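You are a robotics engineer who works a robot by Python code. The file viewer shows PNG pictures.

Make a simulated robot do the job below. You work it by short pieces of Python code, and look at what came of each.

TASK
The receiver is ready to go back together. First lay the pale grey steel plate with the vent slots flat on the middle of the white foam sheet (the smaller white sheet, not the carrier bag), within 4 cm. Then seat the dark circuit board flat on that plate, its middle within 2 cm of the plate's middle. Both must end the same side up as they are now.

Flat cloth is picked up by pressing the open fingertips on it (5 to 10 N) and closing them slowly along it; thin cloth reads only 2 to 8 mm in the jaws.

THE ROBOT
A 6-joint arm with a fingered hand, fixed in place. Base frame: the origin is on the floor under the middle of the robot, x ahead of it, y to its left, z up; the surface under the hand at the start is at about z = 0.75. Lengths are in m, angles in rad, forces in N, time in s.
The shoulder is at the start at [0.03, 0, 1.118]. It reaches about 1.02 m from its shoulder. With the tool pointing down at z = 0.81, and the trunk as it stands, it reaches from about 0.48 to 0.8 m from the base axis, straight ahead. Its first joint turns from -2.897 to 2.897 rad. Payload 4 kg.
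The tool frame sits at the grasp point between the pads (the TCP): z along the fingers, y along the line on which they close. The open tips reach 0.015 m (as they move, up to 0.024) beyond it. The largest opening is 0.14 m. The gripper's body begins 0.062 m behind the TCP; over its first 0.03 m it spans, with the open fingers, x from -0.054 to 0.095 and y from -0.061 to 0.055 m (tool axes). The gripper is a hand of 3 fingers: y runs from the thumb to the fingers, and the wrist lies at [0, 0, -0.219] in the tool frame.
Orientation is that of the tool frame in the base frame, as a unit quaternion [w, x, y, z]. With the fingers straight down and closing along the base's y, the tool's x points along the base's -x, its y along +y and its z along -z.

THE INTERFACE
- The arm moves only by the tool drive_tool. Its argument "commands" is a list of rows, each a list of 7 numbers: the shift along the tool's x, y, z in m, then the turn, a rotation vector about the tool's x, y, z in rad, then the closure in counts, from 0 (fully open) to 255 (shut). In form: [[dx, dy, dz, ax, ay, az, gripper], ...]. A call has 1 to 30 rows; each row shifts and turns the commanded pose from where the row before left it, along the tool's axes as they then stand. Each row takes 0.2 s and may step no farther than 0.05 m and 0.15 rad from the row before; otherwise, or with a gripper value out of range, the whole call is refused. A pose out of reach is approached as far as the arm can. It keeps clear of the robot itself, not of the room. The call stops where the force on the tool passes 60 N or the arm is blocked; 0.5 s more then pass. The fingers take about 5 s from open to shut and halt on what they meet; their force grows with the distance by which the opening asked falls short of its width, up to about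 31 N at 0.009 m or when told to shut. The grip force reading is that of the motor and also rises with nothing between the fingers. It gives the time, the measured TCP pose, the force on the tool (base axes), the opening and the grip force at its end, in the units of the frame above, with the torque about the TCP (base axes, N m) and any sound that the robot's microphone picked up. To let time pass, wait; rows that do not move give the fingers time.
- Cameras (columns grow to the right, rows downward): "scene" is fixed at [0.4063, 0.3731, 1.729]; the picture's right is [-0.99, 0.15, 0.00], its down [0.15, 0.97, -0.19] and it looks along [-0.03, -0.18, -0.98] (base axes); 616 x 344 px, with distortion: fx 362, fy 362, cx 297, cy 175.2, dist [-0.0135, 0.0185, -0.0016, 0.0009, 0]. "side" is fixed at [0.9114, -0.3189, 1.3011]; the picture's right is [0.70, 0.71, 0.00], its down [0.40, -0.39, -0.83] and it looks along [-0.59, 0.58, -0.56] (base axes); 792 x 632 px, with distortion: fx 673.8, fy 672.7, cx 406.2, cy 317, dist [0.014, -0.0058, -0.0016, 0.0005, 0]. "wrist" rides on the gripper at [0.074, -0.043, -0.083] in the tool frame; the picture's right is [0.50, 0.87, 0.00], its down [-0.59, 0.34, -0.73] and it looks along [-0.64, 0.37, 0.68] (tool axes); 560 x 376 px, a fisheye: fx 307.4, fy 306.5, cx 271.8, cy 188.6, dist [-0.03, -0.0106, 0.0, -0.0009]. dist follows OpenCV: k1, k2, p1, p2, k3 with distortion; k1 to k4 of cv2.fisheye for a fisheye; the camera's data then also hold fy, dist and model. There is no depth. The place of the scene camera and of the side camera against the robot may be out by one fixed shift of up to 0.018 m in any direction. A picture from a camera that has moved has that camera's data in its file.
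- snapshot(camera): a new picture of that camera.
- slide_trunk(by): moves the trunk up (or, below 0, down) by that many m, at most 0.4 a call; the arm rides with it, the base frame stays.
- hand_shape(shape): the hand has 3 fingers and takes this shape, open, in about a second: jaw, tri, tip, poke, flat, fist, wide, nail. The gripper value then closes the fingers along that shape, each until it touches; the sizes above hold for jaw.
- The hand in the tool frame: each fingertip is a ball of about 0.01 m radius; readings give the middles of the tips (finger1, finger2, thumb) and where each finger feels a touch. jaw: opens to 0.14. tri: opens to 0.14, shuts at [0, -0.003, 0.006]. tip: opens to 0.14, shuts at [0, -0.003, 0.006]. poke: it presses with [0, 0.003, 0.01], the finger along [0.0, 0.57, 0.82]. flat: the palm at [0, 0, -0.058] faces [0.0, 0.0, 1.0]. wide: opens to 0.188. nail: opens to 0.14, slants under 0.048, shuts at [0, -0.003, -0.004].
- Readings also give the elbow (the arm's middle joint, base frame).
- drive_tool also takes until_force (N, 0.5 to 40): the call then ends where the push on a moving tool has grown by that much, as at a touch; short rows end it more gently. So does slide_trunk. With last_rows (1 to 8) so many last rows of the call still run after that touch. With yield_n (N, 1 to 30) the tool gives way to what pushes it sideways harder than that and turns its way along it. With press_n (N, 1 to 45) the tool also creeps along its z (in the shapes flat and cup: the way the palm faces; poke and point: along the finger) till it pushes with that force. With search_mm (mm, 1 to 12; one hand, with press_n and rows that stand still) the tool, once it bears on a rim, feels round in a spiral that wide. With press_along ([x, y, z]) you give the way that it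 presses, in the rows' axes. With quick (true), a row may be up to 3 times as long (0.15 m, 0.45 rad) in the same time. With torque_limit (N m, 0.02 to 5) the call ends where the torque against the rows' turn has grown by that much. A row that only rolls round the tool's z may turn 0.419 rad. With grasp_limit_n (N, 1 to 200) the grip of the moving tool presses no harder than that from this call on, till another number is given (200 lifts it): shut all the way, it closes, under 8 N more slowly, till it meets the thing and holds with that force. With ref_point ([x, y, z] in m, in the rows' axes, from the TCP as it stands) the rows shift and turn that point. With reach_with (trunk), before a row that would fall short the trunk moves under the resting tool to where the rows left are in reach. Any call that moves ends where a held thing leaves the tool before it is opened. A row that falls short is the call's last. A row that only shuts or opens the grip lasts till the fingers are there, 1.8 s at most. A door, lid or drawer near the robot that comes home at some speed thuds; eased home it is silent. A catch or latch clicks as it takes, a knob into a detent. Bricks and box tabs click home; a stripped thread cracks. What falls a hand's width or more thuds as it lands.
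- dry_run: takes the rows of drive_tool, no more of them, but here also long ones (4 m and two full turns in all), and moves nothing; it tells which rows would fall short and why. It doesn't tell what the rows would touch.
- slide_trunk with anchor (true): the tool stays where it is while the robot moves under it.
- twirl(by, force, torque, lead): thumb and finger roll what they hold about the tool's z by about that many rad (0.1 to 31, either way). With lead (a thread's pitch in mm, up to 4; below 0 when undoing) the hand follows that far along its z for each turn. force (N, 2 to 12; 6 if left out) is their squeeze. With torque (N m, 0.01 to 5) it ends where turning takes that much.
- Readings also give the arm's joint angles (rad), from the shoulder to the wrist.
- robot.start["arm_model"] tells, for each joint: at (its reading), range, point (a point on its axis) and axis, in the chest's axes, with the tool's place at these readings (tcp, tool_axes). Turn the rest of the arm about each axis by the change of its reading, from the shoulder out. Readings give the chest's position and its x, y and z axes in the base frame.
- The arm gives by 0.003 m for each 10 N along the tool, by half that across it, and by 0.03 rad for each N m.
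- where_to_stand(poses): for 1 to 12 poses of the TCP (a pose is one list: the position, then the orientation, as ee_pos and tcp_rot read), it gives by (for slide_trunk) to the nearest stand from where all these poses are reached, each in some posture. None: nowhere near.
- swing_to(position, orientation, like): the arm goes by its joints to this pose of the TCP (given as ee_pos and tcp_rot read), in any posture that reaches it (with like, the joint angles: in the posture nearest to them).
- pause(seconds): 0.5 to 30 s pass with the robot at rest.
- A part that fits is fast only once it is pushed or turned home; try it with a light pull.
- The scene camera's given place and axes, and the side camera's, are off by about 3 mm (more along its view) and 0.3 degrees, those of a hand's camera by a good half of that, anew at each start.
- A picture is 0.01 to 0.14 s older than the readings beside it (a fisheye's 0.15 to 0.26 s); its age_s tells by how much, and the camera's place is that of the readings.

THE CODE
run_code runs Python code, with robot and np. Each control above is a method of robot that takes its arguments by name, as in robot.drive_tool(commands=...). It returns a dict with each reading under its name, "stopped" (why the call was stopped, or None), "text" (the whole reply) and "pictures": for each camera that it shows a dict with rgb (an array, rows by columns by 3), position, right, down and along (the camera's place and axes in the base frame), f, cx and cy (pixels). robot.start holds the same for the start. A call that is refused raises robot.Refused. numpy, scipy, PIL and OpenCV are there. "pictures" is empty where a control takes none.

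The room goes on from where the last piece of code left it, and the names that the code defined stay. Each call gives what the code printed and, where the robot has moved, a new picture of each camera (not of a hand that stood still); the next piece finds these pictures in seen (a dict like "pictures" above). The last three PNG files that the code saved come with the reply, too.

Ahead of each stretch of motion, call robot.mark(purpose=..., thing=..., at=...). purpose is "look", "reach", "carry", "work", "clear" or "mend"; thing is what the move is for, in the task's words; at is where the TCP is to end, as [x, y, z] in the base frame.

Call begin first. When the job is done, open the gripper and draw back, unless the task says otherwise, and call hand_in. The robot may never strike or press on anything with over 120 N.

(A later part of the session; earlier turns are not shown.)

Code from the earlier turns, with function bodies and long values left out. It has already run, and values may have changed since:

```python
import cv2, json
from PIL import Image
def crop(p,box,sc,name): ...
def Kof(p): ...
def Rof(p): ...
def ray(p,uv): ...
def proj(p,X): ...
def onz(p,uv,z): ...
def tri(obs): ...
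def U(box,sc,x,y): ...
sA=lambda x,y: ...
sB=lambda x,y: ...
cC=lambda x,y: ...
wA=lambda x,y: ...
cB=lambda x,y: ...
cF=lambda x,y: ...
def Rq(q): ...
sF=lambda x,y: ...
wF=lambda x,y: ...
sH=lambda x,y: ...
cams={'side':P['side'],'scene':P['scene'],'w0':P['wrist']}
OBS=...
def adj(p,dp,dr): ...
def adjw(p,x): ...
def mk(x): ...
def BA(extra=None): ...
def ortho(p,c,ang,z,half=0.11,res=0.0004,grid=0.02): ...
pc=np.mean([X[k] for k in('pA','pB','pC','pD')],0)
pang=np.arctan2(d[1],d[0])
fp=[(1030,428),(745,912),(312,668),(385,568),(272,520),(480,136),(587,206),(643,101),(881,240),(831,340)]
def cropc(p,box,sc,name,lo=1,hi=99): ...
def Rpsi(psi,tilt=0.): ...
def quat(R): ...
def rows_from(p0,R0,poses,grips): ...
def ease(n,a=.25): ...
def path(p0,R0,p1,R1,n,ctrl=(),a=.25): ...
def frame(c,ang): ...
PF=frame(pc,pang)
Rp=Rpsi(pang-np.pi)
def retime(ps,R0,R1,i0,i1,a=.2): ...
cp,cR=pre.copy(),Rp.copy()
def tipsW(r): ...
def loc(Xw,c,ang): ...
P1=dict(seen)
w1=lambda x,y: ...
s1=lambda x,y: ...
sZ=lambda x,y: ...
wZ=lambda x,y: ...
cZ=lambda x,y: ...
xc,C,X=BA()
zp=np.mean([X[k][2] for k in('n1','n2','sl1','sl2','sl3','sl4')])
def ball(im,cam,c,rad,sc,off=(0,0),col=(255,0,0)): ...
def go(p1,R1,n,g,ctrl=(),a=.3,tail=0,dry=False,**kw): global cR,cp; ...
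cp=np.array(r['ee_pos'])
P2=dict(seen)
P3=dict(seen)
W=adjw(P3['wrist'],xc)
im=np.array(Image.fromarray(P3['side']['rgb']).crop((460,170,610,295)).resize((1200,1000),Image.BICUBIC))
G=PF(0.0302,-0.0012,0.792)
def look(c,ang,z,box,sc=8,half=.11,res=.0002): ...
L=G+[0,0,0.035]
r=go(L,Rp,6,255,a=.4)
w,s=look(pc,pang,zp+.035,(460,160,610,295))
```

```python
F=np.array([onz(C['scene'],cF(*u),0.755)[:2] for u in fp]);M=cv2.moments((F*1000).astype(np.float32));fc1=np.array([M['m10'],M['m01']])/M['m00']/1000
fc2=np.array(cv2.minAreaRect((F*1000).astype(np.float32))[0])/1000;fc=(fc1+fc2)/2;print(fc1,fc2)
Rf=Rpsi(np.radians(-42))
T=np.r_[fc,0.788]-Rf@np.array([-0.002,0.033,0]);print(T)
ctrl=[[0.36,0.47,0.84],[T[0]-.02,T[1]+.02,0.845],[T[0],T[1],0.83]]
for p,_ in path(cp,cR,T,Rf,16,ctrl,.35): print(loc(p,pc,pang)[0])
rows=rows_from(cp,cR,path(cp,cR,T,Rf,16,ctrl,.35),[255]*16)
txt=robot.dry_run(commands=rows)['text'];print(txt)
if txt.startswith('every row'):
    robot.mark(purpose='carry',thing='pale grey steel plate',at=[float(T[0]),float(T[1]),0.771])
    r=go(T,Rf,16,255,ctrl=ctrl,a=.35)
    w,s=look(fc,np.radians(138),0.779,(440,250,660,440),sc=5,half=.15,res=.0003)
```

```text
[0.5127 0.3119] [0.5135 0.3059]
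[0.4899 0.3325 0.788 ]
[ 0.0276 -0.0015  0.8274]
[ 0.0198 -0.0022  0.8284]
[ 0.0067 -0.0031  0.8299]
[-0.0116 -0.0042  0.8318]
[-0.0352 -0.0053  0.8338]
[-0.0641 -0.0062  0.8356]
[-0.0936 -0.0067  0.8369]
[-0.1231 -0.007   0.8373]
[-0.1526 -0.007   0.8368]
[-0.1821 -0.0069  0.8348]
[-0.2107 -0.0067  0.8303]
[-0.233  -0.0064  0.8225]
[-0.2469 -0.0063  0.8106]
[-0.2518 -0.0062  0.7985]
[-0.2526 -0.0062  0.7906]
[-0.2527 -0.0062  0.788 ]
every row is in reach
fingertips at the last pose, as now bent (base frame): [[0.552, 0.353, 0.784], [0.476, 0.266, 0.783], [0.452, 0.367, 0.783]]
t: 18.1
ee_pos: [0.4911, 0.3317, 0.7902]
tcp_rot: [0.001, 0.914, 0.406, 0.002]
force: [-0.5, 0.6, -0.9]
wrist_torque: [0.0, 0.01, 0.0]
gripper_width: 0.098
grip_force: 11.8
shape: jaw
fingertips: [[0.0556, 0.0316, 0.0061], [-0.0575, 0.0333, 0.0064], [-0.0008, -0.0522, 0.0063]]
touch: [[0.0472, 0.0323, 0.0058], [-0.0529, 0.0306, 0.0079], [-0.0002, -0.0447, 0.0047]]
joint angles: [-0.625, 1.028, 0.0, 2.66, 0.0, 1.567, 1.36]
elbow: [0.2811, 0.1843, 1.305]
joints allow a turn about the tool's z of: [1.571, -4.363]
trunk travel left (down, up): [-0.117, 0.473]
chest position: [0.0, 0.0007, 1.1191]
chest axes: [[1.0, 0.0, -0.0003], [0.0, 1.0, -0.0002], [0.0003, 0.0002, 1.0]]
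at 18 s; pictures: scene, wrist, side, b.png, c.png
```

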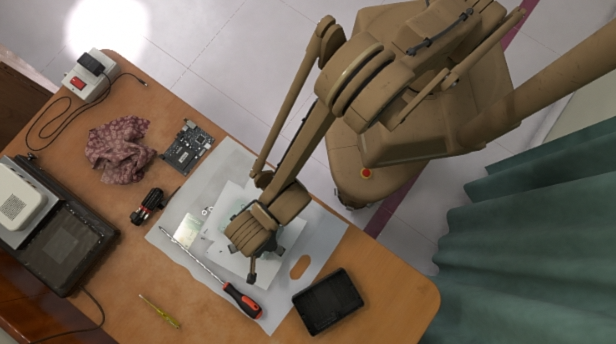

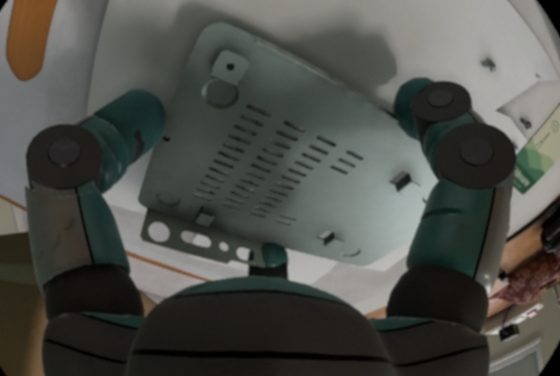

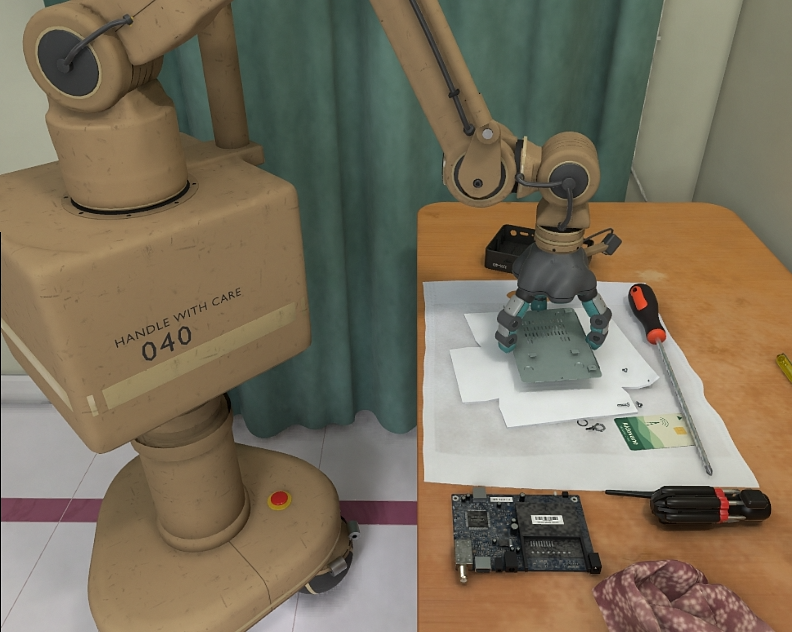

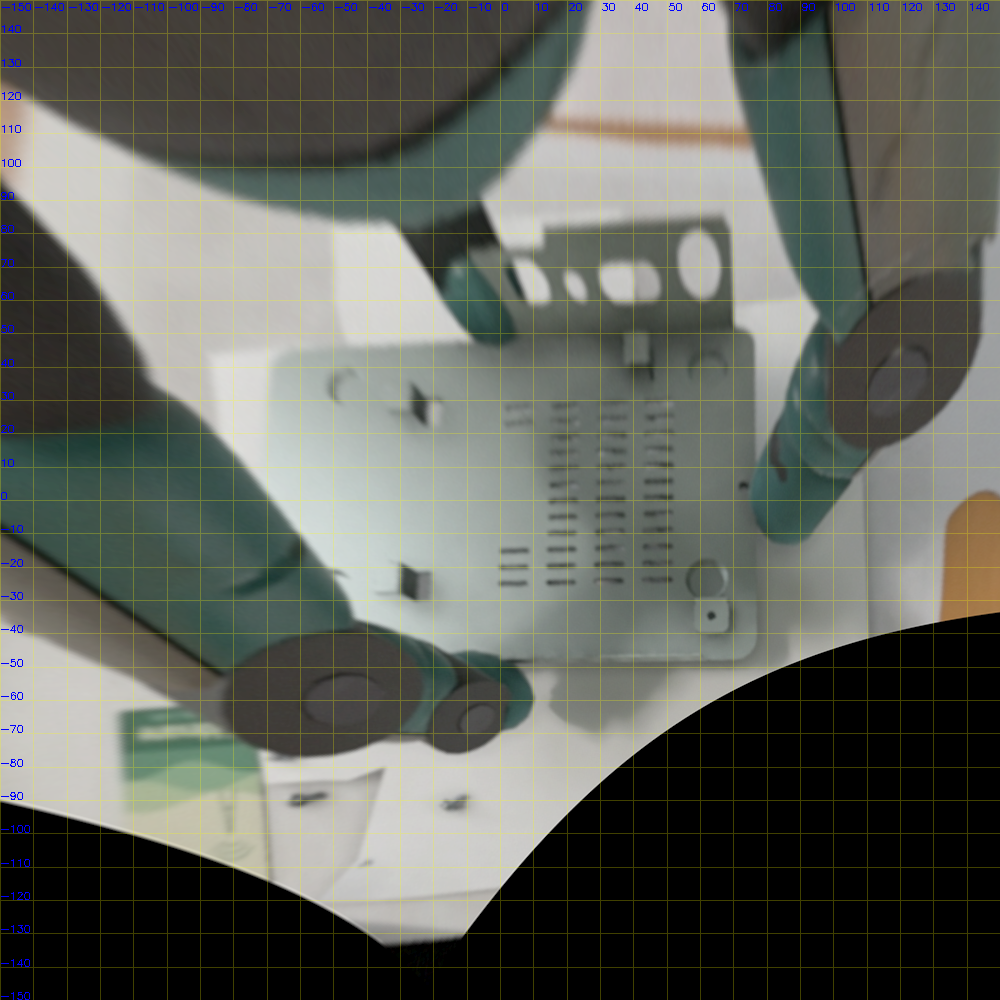

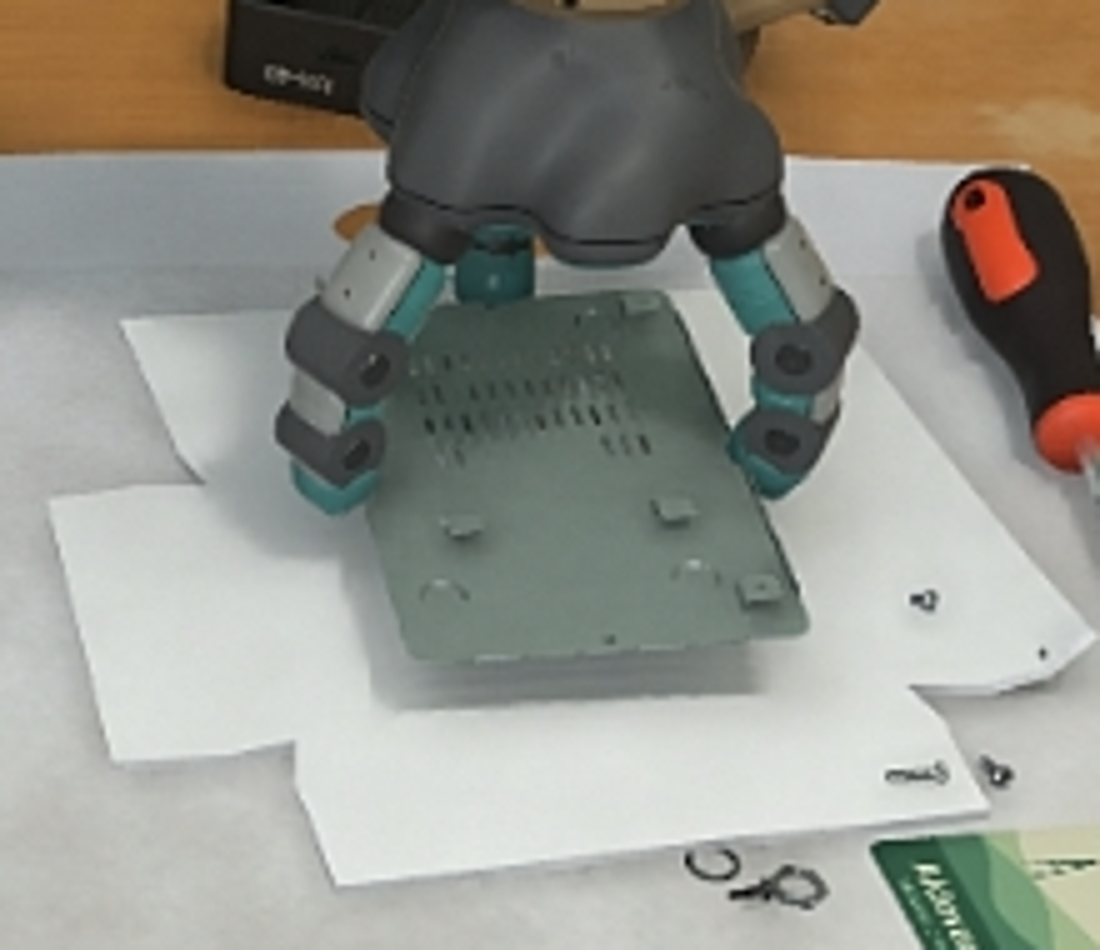

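```python
def down(steps,g,**kw):
    global cp,cR
    d=cR.T@np.array([0,0,-1.])
    r=robot.drive_tool(commands=[[*map(float,d*s),0,0,0,g] for s in steps],**kw);print(r['text'])
    if r['stopped']: cp=np.array(r['ee_pos'])
    else: cp=cp-[0,0,sum(steps)]
    return r
r=down([.003,.004,.003,.002]+[.0012]*9,255,until_force=2.5)
w,s=look(fc,np.radians(138),0.762,(440,250,660,440),sc=5,half=.15,res=.0003)
```

```text
t: 20.1
ee_pos: [0.4908, 0.3339, 0.7751]
tcp_rot: [0.002, 0.914, 0.406, 0.002]
force: [-1.0, 0.6, -0.1]
wrist_torque: [0.03, 0.01, 0.02]
gripper_width: 0.0581
grip_force: 12.6
shape: jaw
fingertips: [[0.0298, 0.0166, 0.0013], [-0.032, 0.0178, 0.0031], [-0.0002, -0.0314, 0.0027]]
joint angles: [-0.627, 1.061, 0.0, 2.679, -0.002, 1.567, 1.361]
elbow: [0.2872, 0.1857, 1.2961]
joints allow a turn about the tool's z of: [1.571, -4.363]
trunk travel left (down, up): [-0.117, 0.473]
chest position: [0.0, 0.0006, 1.1191]
chest axes: [[1.0, 0.0, -0.0002], [0.0, 1.0, -0.0002], [0.0002, 0.0002, 1.0]]
stopped in row 8: the held thing left the tool; the commanded pose is now the measured one
at 21 s; pictures: scene, wrist, side, b.png, c.png
```

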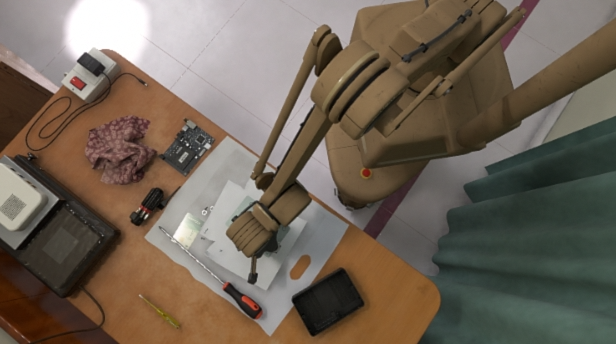

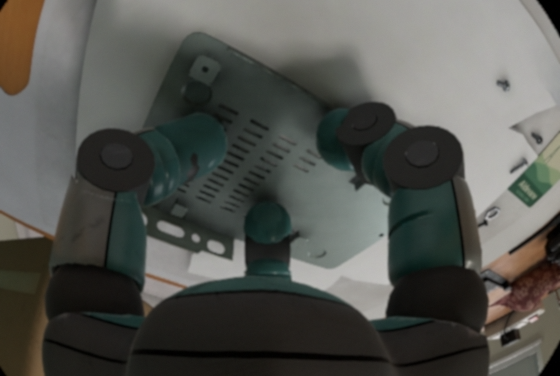

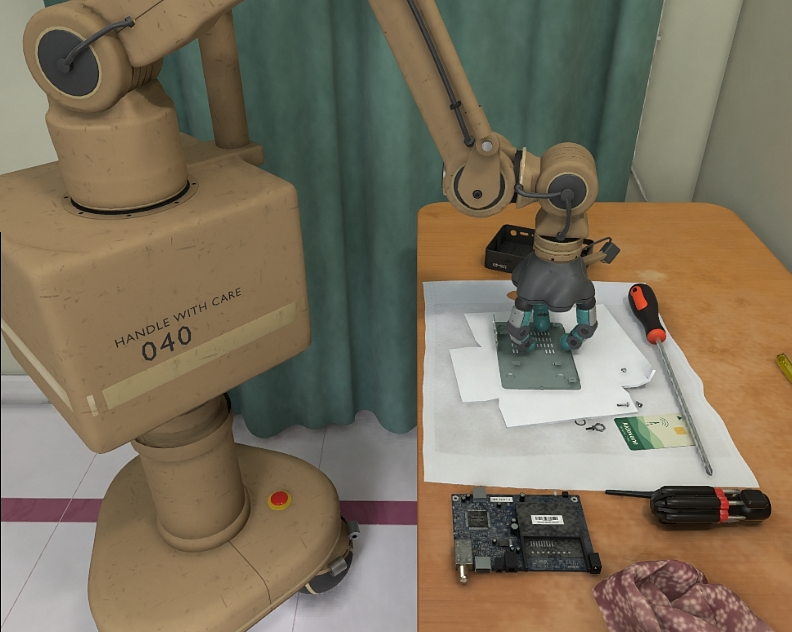

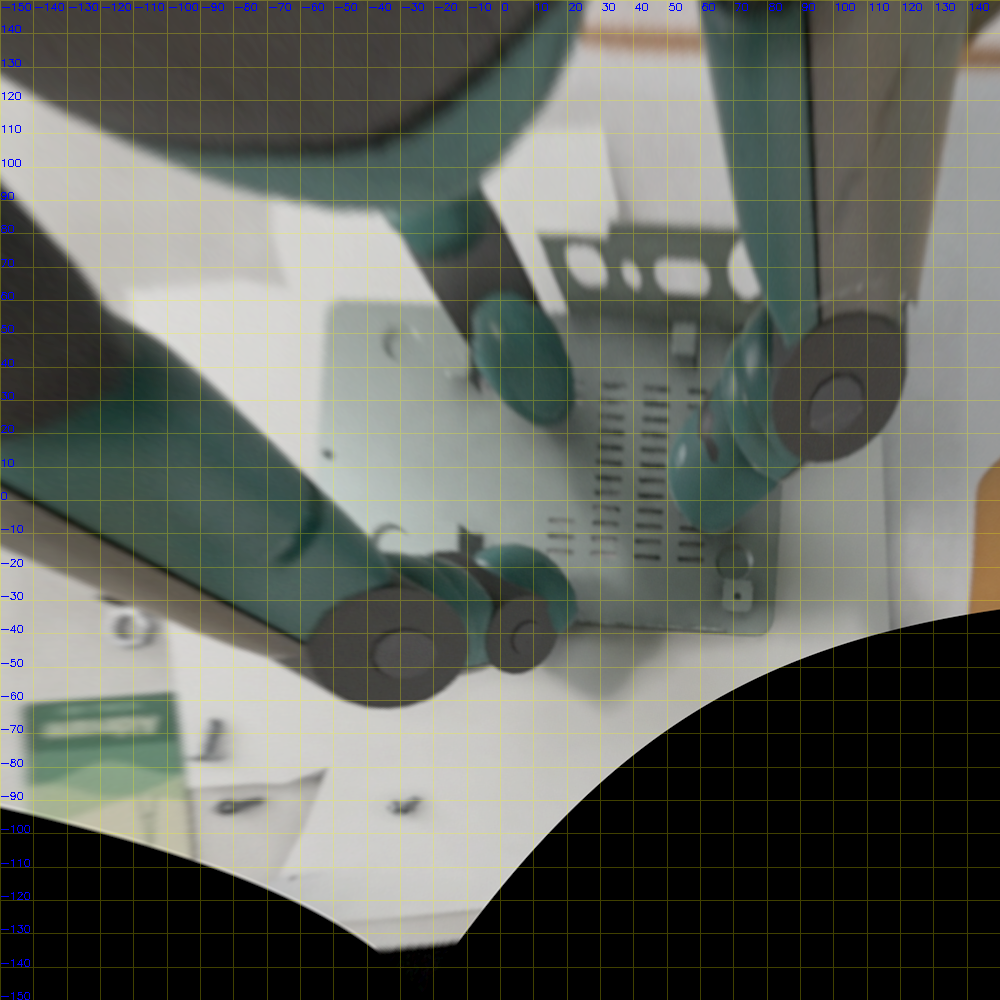

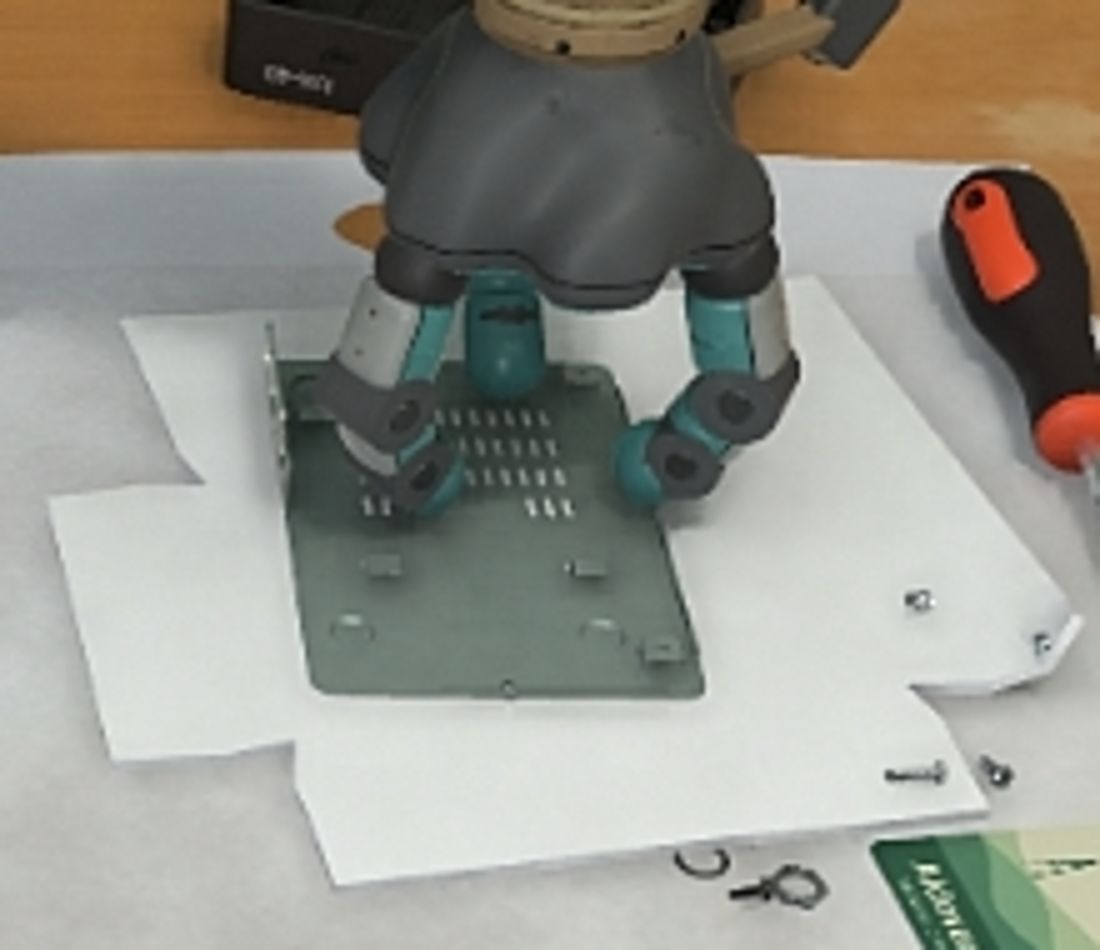

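```python
P4=dict(seen);r4=r
Image.fromarray(np.hstack([ortho({**C['side'],'rgb':P4['side']['rgb']},fc,np.radians(138),0.7555,half=.15,res=.0004,grid=.02),ortho(adjw(P4['wrist'],xc),fc,np.radians(138),0.7555,half=.15,res=.0004,grid=.02)])).save('a.png')
d=X['bh2']-X['bh1'];bang=np.arctan2(d[1],d[0]);bc=np.array([0.6607,0.0598,0.7535]);BF=frame(bc,bang)
Image.fromarray(np.hstack([ortho(C[k],bc,bang,0.7535,half=.085,res=.0002,grid=.01) for k in('scene','side')])).save('b.png')
```

```text
at 21 s; pictures: a.png, b.png
```

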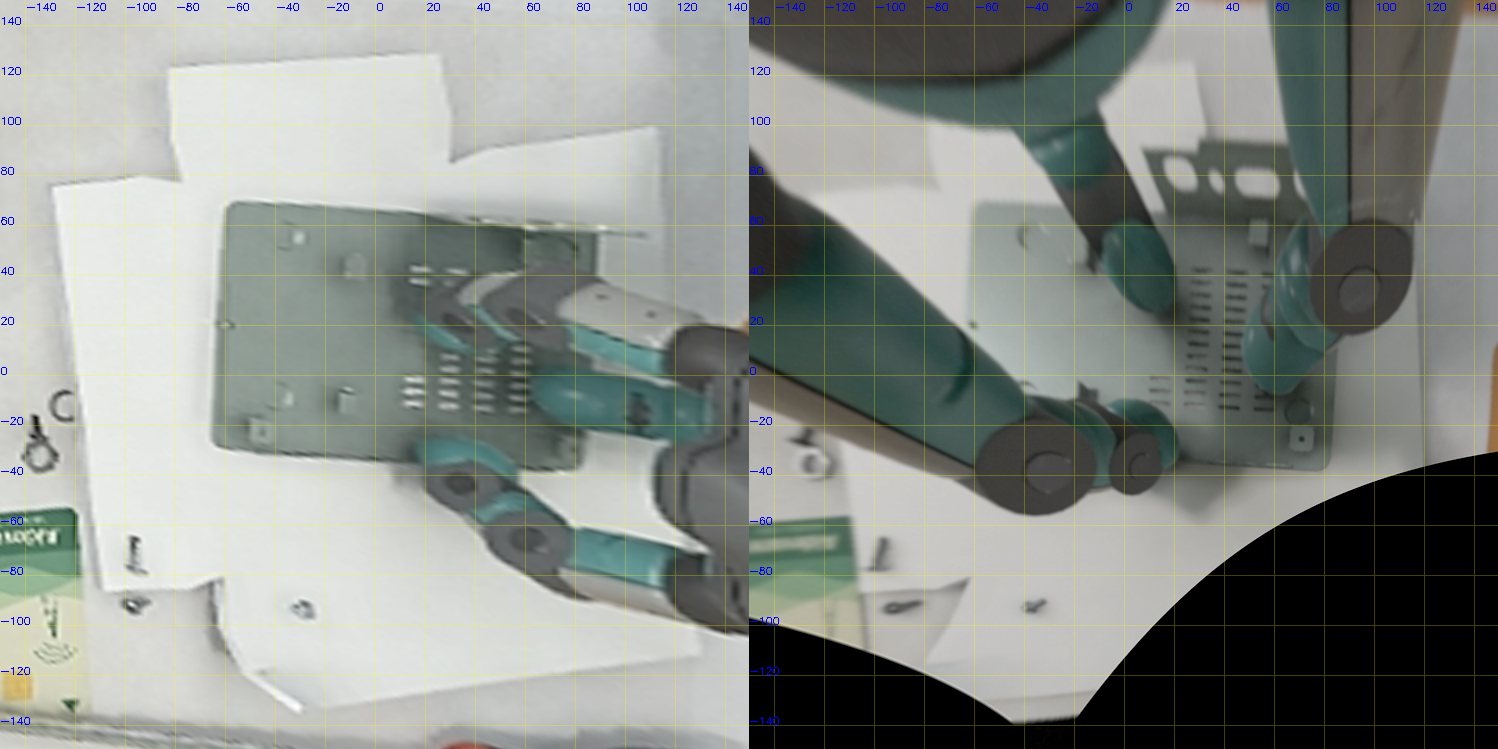

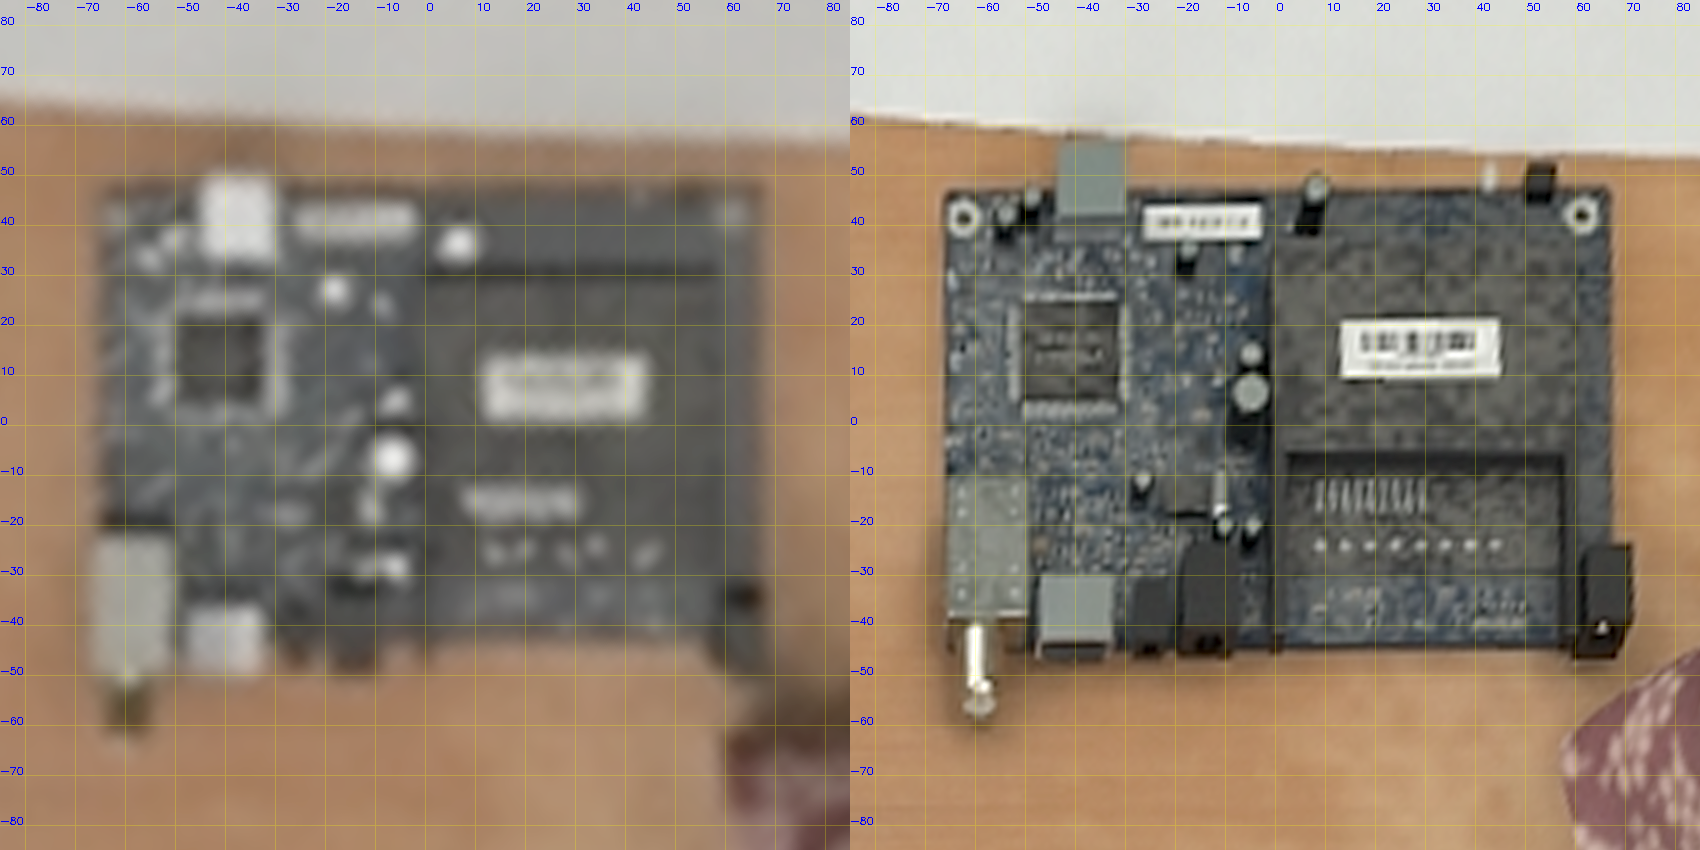

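```python
al=np.radians(6)
Rb=Rpsi(bang-np.pi+al)
preb=BF(-0.001,0.0055,0.812)
ctrl=[[cp[0],cp[1],0.86],[cp[0]+.03,cp[1]-.05,0.86],[preb[0]-.01,preb[1]+.02,0.875]]
n=19
ps=retime(path(cp,cR,preb,Rb,n,ctrl,.28),cR,Rb,4,n,.25)
rows=rows_from(cp,cR,ps,[140,130]+[0]*(n-2))
print(np.array([p for p,_ in ps]),np.abs(np.array(rows)).max(0))
txt=robot.dry_run(commands=rows)['text'];print(txt)
if txt.startswith('every row'):
    robot.mark(purpose='reach',thing='dark circuit board',at=preb.tolist())
    r=robot.drive_tool(commands=rows);print(r['text']);cp,cR=preb.copy(),Rb.copy()
    w,s=look(bc,bang,0.7535,(410,370,650,610),sc=5,half=.1,res=.00018)
    w5=w;s5=s;r5=r
    cropc(w,(100,0,450,250),4,'a.png')
    print(loc(tipsW(r),bc,bang))
```

```text
[[0.4908 0.3339 0.7777]
 [0.491  0.3336 0.7854]
 [0.4919 0.332  0.7981]
 [0.4953 0.3266 0.8148]
 [0.5034 0.3132 0.8315]
 [0.5162 0.2924 0.8435]
 [0.53   0.2699 0.8504]
 [0.5442 0.2469 0.8543]
 [0.5585 0.2237 0.8563]
 [0.5728 0.2004 0.8568]
 [0.5871 0.1772 0.8561]
 [0.6014 0.154  0.8542]
 [0.6155 0.1309 0.8506]
 [0.6294 0.1081 0.8451]
 [0.6408 0.0893 0.8378]
 [0.6489 0.0757 0.8294]
 [0.6537 0.0675 0.8208]
 [0.6557 0.0639 0.8144]
 [0.6561 0.063  0.812 ]] [  0.0167   0.0272   0.0168   0.       0.       0.1351 140.    ]
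every row is in reach
fingertips at the last pose, as now bent (base frame): [[0.66, 0.05, 0.807], [0.641, 0.064, 0.806], [0.661, 0.069, 0.808]]
t: 26.6
ee_pos: [0.6555, 0.0631, 0.8122]
tcp_rot: [-0.001, 0.941, -0.338, 0.001]
force: [0.0, -0.4, 0.2]
wrist_torque: [-0.05, 0.04, 0.0]
gripper_width: 0.1395
grip_force: 0.0
shape: jaw
fingertips: [[0.0684, 0.0393, 0.0045], [-0.0705, 0.0406, 0.0059], [0.0003, -0.0813, 0.0056]]
joint angles: [-0.098, 1.066, 0.0, 2.466, 0.002, 1.569, 2.36]
elbow: [0.3469, 0.0314, 1.2958]
joints allow a turn about the tool's z of: [0.524, -5.236]
trunk travel left (down, up): [-0.117, 0.473]
chest position: [0.0, 0.0005, 1.1191]
chest axes: [[1.0, 0.0, -0.0003], [0.0, 1.0, -0.0001], [0.0003, 0.0001, 1.0]]
[[-0.0337 -0.066   0.8077]
 [-0.0487  0.0721  0.8061]
 [ 0.0796  0.0138  0.8068]]
at 27 s; pictures: scene, wrist, side, b.png, c.png, a.png
```

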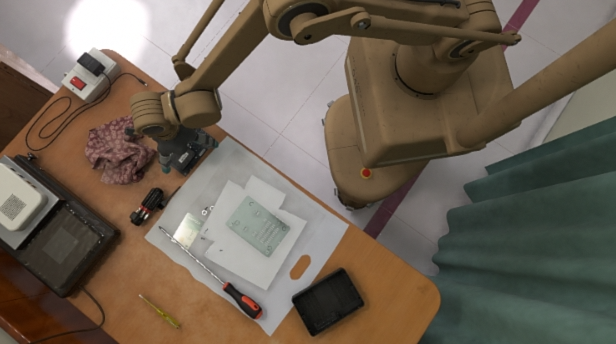

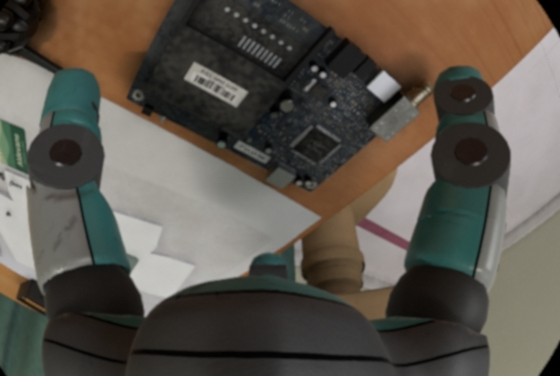

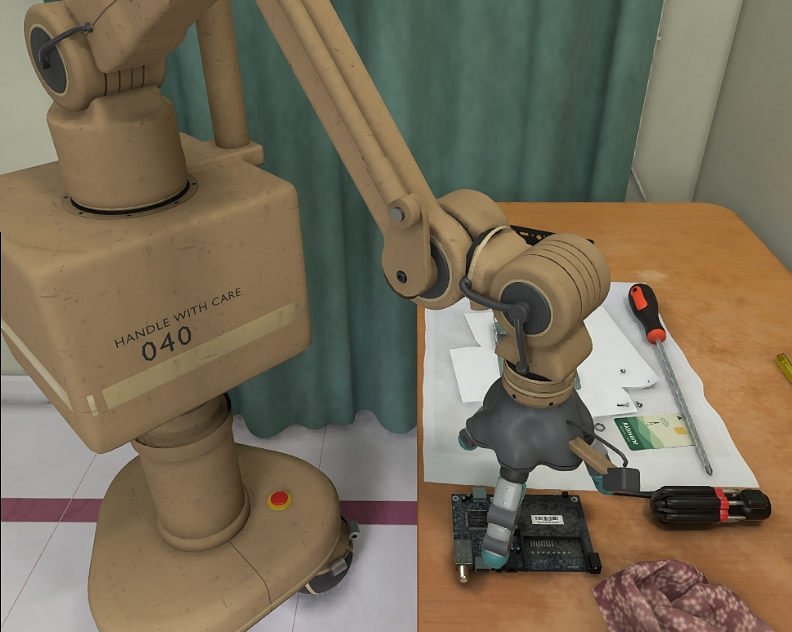

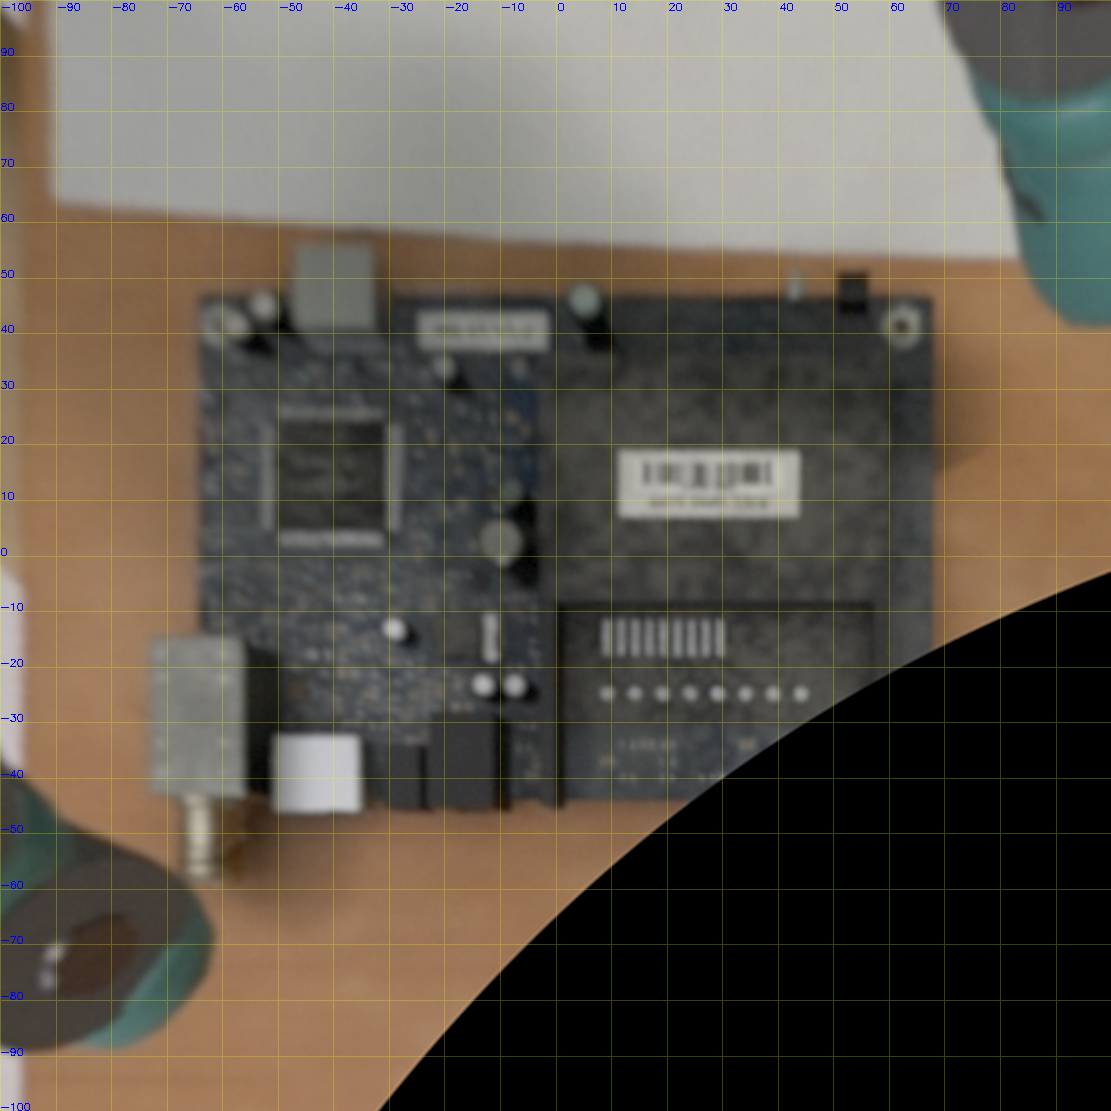

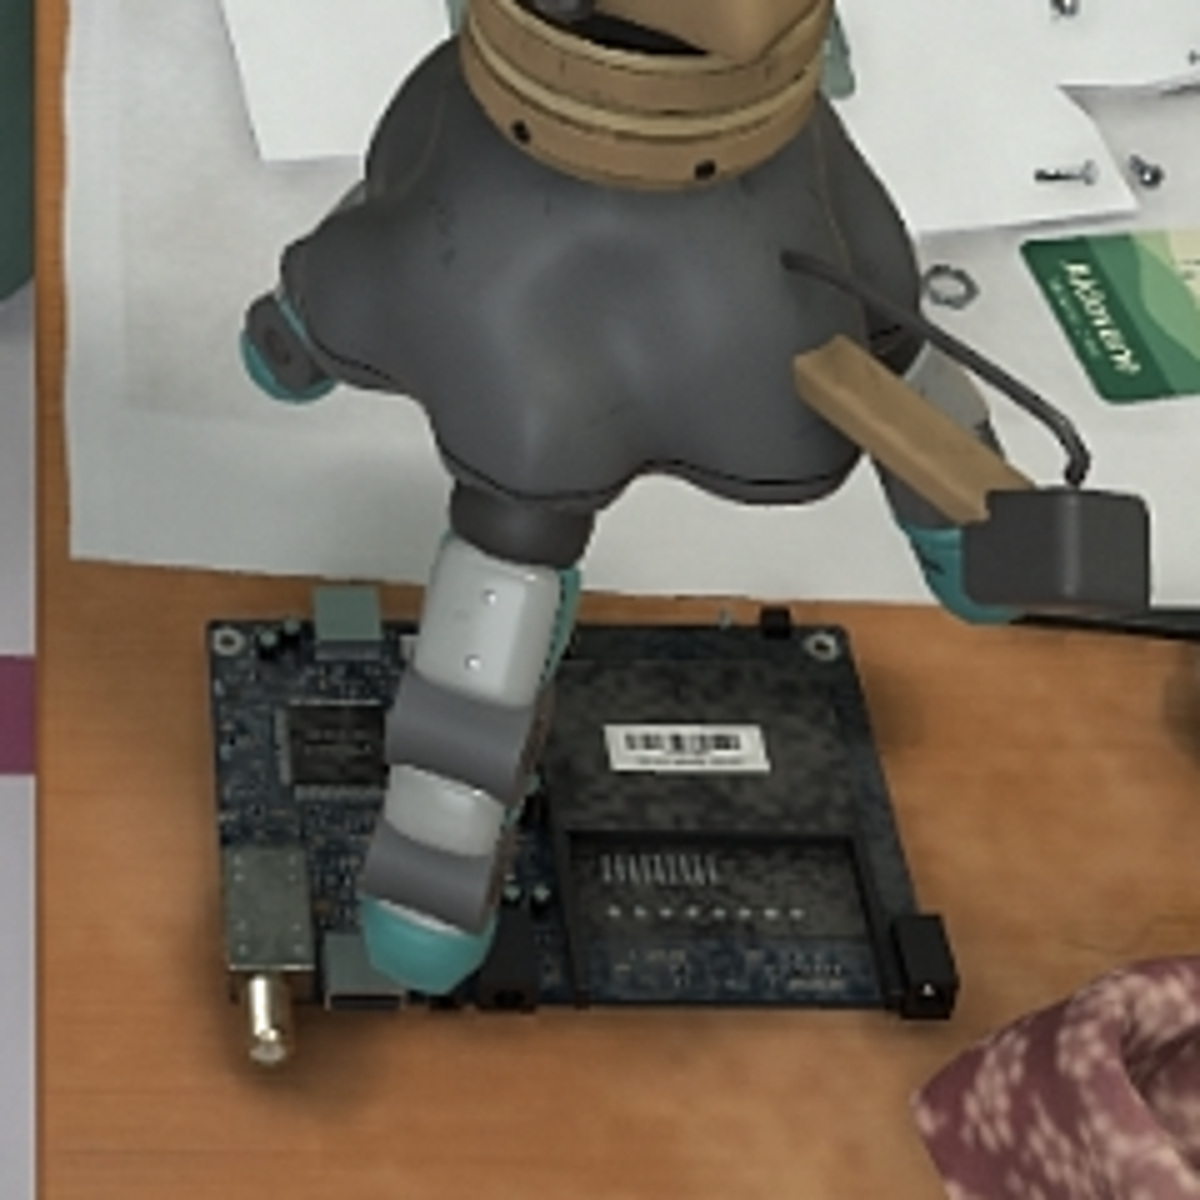

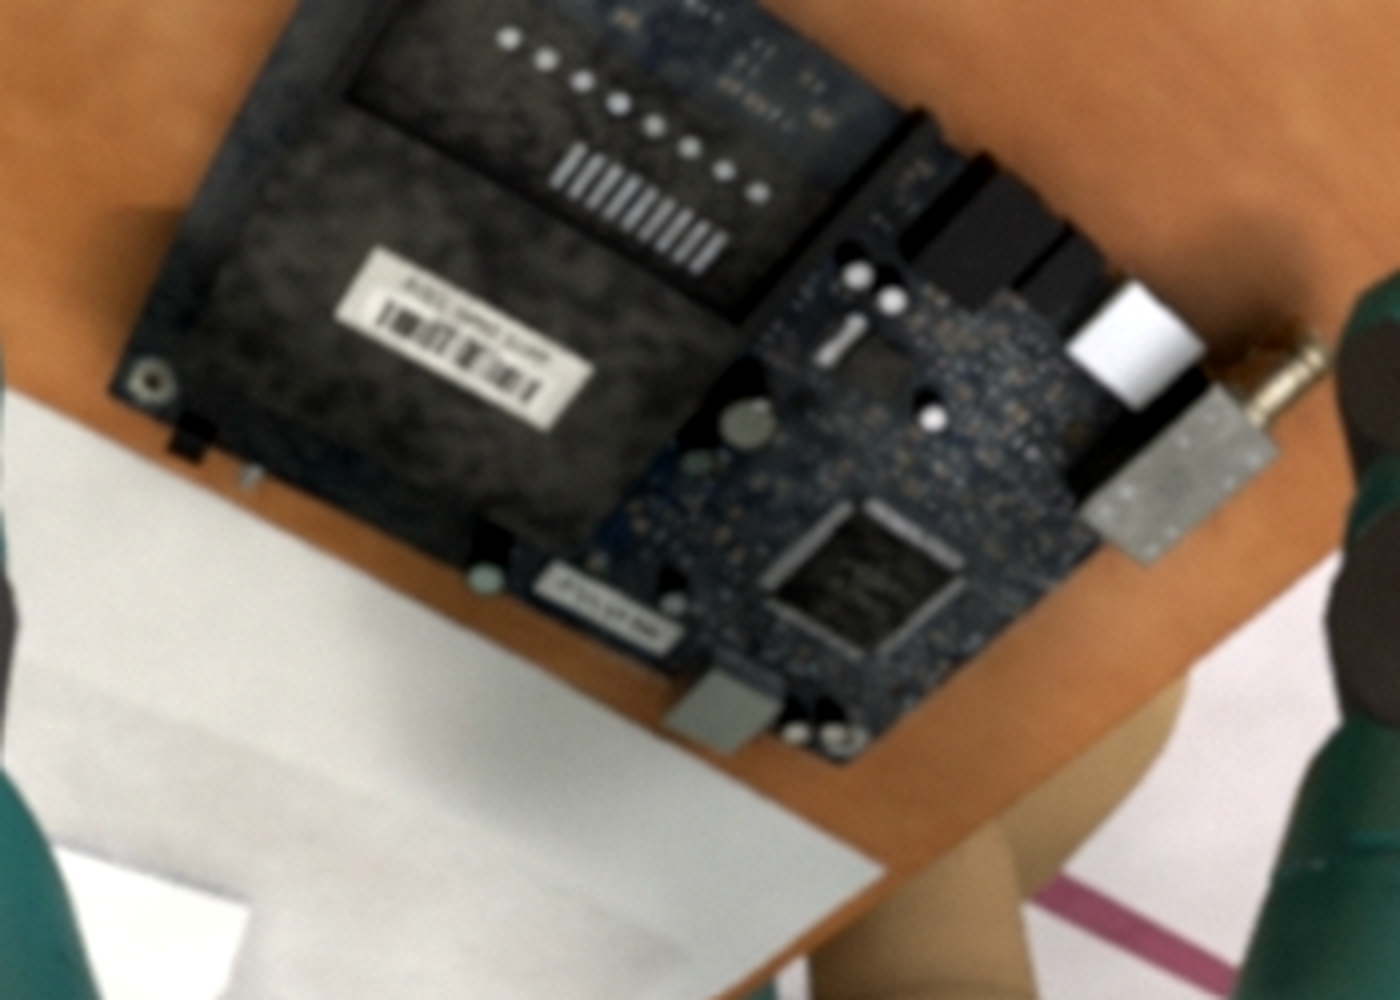

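```python
P5=dict(seen)
cams['w5']=w5;w5u=lambda x,y:U((100,0),4,x,y)
cams['w3']=P3['wrist'];w3u=lambda x,y:U((120,0),4,x,y)
OBS['n2']['w3']=w3u(179,486);OBS['sl1']['w3']=w3u(536,367);OBS['sl2']['w3']=w3u(314,743);OBS['sl3']['w3']=w3u(639,860);OBS['sl4']['w3']=w3u(919,561)
OBS['bh2']['w5']=w5u(152,380);OBS['bh1']['w5']=w5u(846,739);OBS['blab']['w5']=w5u(465,339);OBS['bchip']['w5']=w5u(864,580);OBS['bcap']['w5']=w5u(748,423)
OBS['cap2']={'w5':w5u(486,580),'side':sB(555,149),'scene':cB(617,576)}
OBS['dot1']={'w5':w5u(758,191),'side':sB(617,494)}
OBS['dot8']={'w5':w5u(508,38),'side':sB(836,496)}
OBS['usb']={'w5':w5u(722,711),'side':sB(297,136),'scene':cB(743,454)}
OBS['hdmi']={'w5':w5u(1136,346),'side':sB(317,557),'scene':cB(497,257)}
OBS['rf']={'w5':w5u(1180,478),'side':sB(200,488),'scene':cB(563,213)}
OBS['bagc']={'w5':w5u(888,870),'scene':cB(958,336),'side':U((410,370),5,70,557)}
xc,C,X=BA()
for k in('bh1','bh2','blab','bchip','bcap','cap2','dot1','dot8','usb','hdmi','rf','bagc'):print(k,loc(X[k],bc,bang)*1000)
Image.fromarray(np.hstack([ortho(C[k],bc,bang,X['usb'][2],half=.085,res=.0002,grid=.01) for k in('w5','side')])).save('b.png')
Image.fromarray(np.hstack([ortho({**C[k],'rgb':Q[k]['rgb']},fc,np.radians(134.5),0.755,half=.15,res=.0004,grid=.02) for k,Q in(('scene',P5),('side',P4))])).save('a.png')
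```

```text
cost 32.23868420296945 [[-0.013  -0.0044  0.0028]
 [-0.0007  0.0006 -0.0011]
 [-0.0011 -0.0002  0.0067]
 [ 0.0003 -0.0008  0.0013]
 [ 0.0005 -0.0027  0.0012]
 [-0.0007 -0.0004  0.0026]
 [-0.0012  0.0124  0.0001]]
f1 [0.3621 0.312  0.7533] [[0.1, -0.1], [-0.2, -0.1], [0.0, -0.1]]
f2 [0.494  0.4735 0.7572] [[-0.2, 0.1], [-0.3, -0.1], [0.2, 0.1]]
f3 [0.4336 0.2676 0.7547] [[0.1, -0.1], [-0.4, 0.0], [-0.0, -0.3]]
f4 [0.4077 0.2315 0.7535] [[-0.1, 0.0], [0.0, -0.1], [0.1, 0.1]]
f5 [0.4931 0.1639 0.7542] [[-0.1, -0.0], [-0.1, 0.1]]
f6 [0.5195 0.2018 0.7546] [[0.0, 0.0], [0.0, -0.0]]
f7 [0.5592 0.1687 0.7536] [[-0.2, -0.0], [-0.4, 0.4]]
f9 [0.6133 0.3293 0.7548] [[-0.0, -0.1], [-0.3, 0.2], [-0.1, -0.2]]
screw [0.5998 0.3583 0.7583] [[-0.2, 0.1], [-0.2, 0.1], [0.1, 0.2]]
hole [0.3971 0.4278 0.7497] [[-0.4, 0.4], [0.1, -0.3], [0.2, 0.7]]
sdhole [0.5223 0.5058 0.7831] [[-0.1, 0.2], [0.2, 0.1], [0.0, 0.3]]
n1 [0.3579 0.46   0.7868] [[0.4, -0.1], [-0.1, -0.2], [-0.3, 0.2], [-0.5, -0.0]]
n2 [0.2557 0.5614 0.7851] [[0.0, 0.0], [0.4, -0.0], [-0.2, -0.0], [2.2, 0.2], [-0.6, -0.1]]
bh1 [0.5881 0.0475 0.7523] [[0.1, -0.2], [0.3, -0.1], [0.1, -0.1]]
bh2 [0.6759 0.1348 0.7526] [[0.2, 0.3], [-0.2, 0.2], [0.1, 0.2]]
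blab [0.6744 0.0883 0.759 ] [[-0.0, 0.3], [-0.1, -0.2], [-0.1, 0.1]]
bchip [0.6229 0.0425 0.7535] [[0.0, 0.2], [-0.0, 0.2], [0.0, 0.1]]
bcap [0.6586 0.0556 0.7632] [[0.1, 0.1], [0.1, 0.1], [0.0, 0.1]]
sl1 [0.2921 0.5634 0.7854] [[1.4, 0.6], [0.3, 0.0], [-0.0, -0.0], [0.6, 0.1], [-0.4, -0.2]]
sl2 [0.2539 0.5247 0.7853] [[1.2, -0.4], [-0.0, -0.0], [0.0, -0.5], [-0.2, 0.2], [-0.4, 0.3]]
sl3 [0.2841 0.4949 0.7856] [[1.0, -0.4], [0.0, -0.2], [-0.2, -0.2], [-0.5, 0.2]]
sl4 [0.3222 0.5337 0.7856] [[0.0, 0.1], [0.3, -0.2], [-0.0, -0.2], [-0.0, -0.0]]
cap2 [0.6383 0.0947 0.7613] [[0.1, -0.1], [0.1, -0.3], [0.2, 0.0]]
dot1 [0.6858 0.0503 0.7539] [[-0.0, -0.0], [-0.0, -0.0]]
dot8 [0.7104 0.0751 0.754 ] [[-0.0, -0.0], [-0.0, -0.0]]
usb [0.6043 0.0665 0.7587] [[-0.0, 0.0], [0.1, 0.1], [0.1, -0.2]]
hdmi [0.6617 0.0045 0.7581] [[-0.0, -0.2], [-0.1, -0.3], [0.1, -0.4]]
rf [ 0.6427 -0.0017  0.7623] [[0.0, 0.0], [0.1, 0.0], [0.1, 0.1]]
bagc [0.5479 0.0415 0.7506] [[0.1, -0.1], [0.2, -0.0], [0.1, -0.2]]
bh1 [[-60.237   42.4197 752.3259]]
bh2 [[ 63.6625  42.5294 752.6004]]
blab [[ 29.8117  10.5465 758.9929]]
bchip [[-38.968   14.3425 753.5128]]
bcap [[ -4.457   -1.4659 763.181 ]]
cap2 [[  8.7022  40.5872 761.33  ]]
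dot1 [[ 11.1833 -24.4289 753.8995]]
dot8 [[ 46.0641 -24.1389 754.0017]]
usb [[-35.3023  44.4349 758.6945]]
hdmi [[-38.2282 -39.9125 758.0708]]
rf [[-56.0854 -31.0232 762.2691]]
bagc [[-92.9265  66.495  750.6363]]
at 27 s; pictures: b.png, a.png
```

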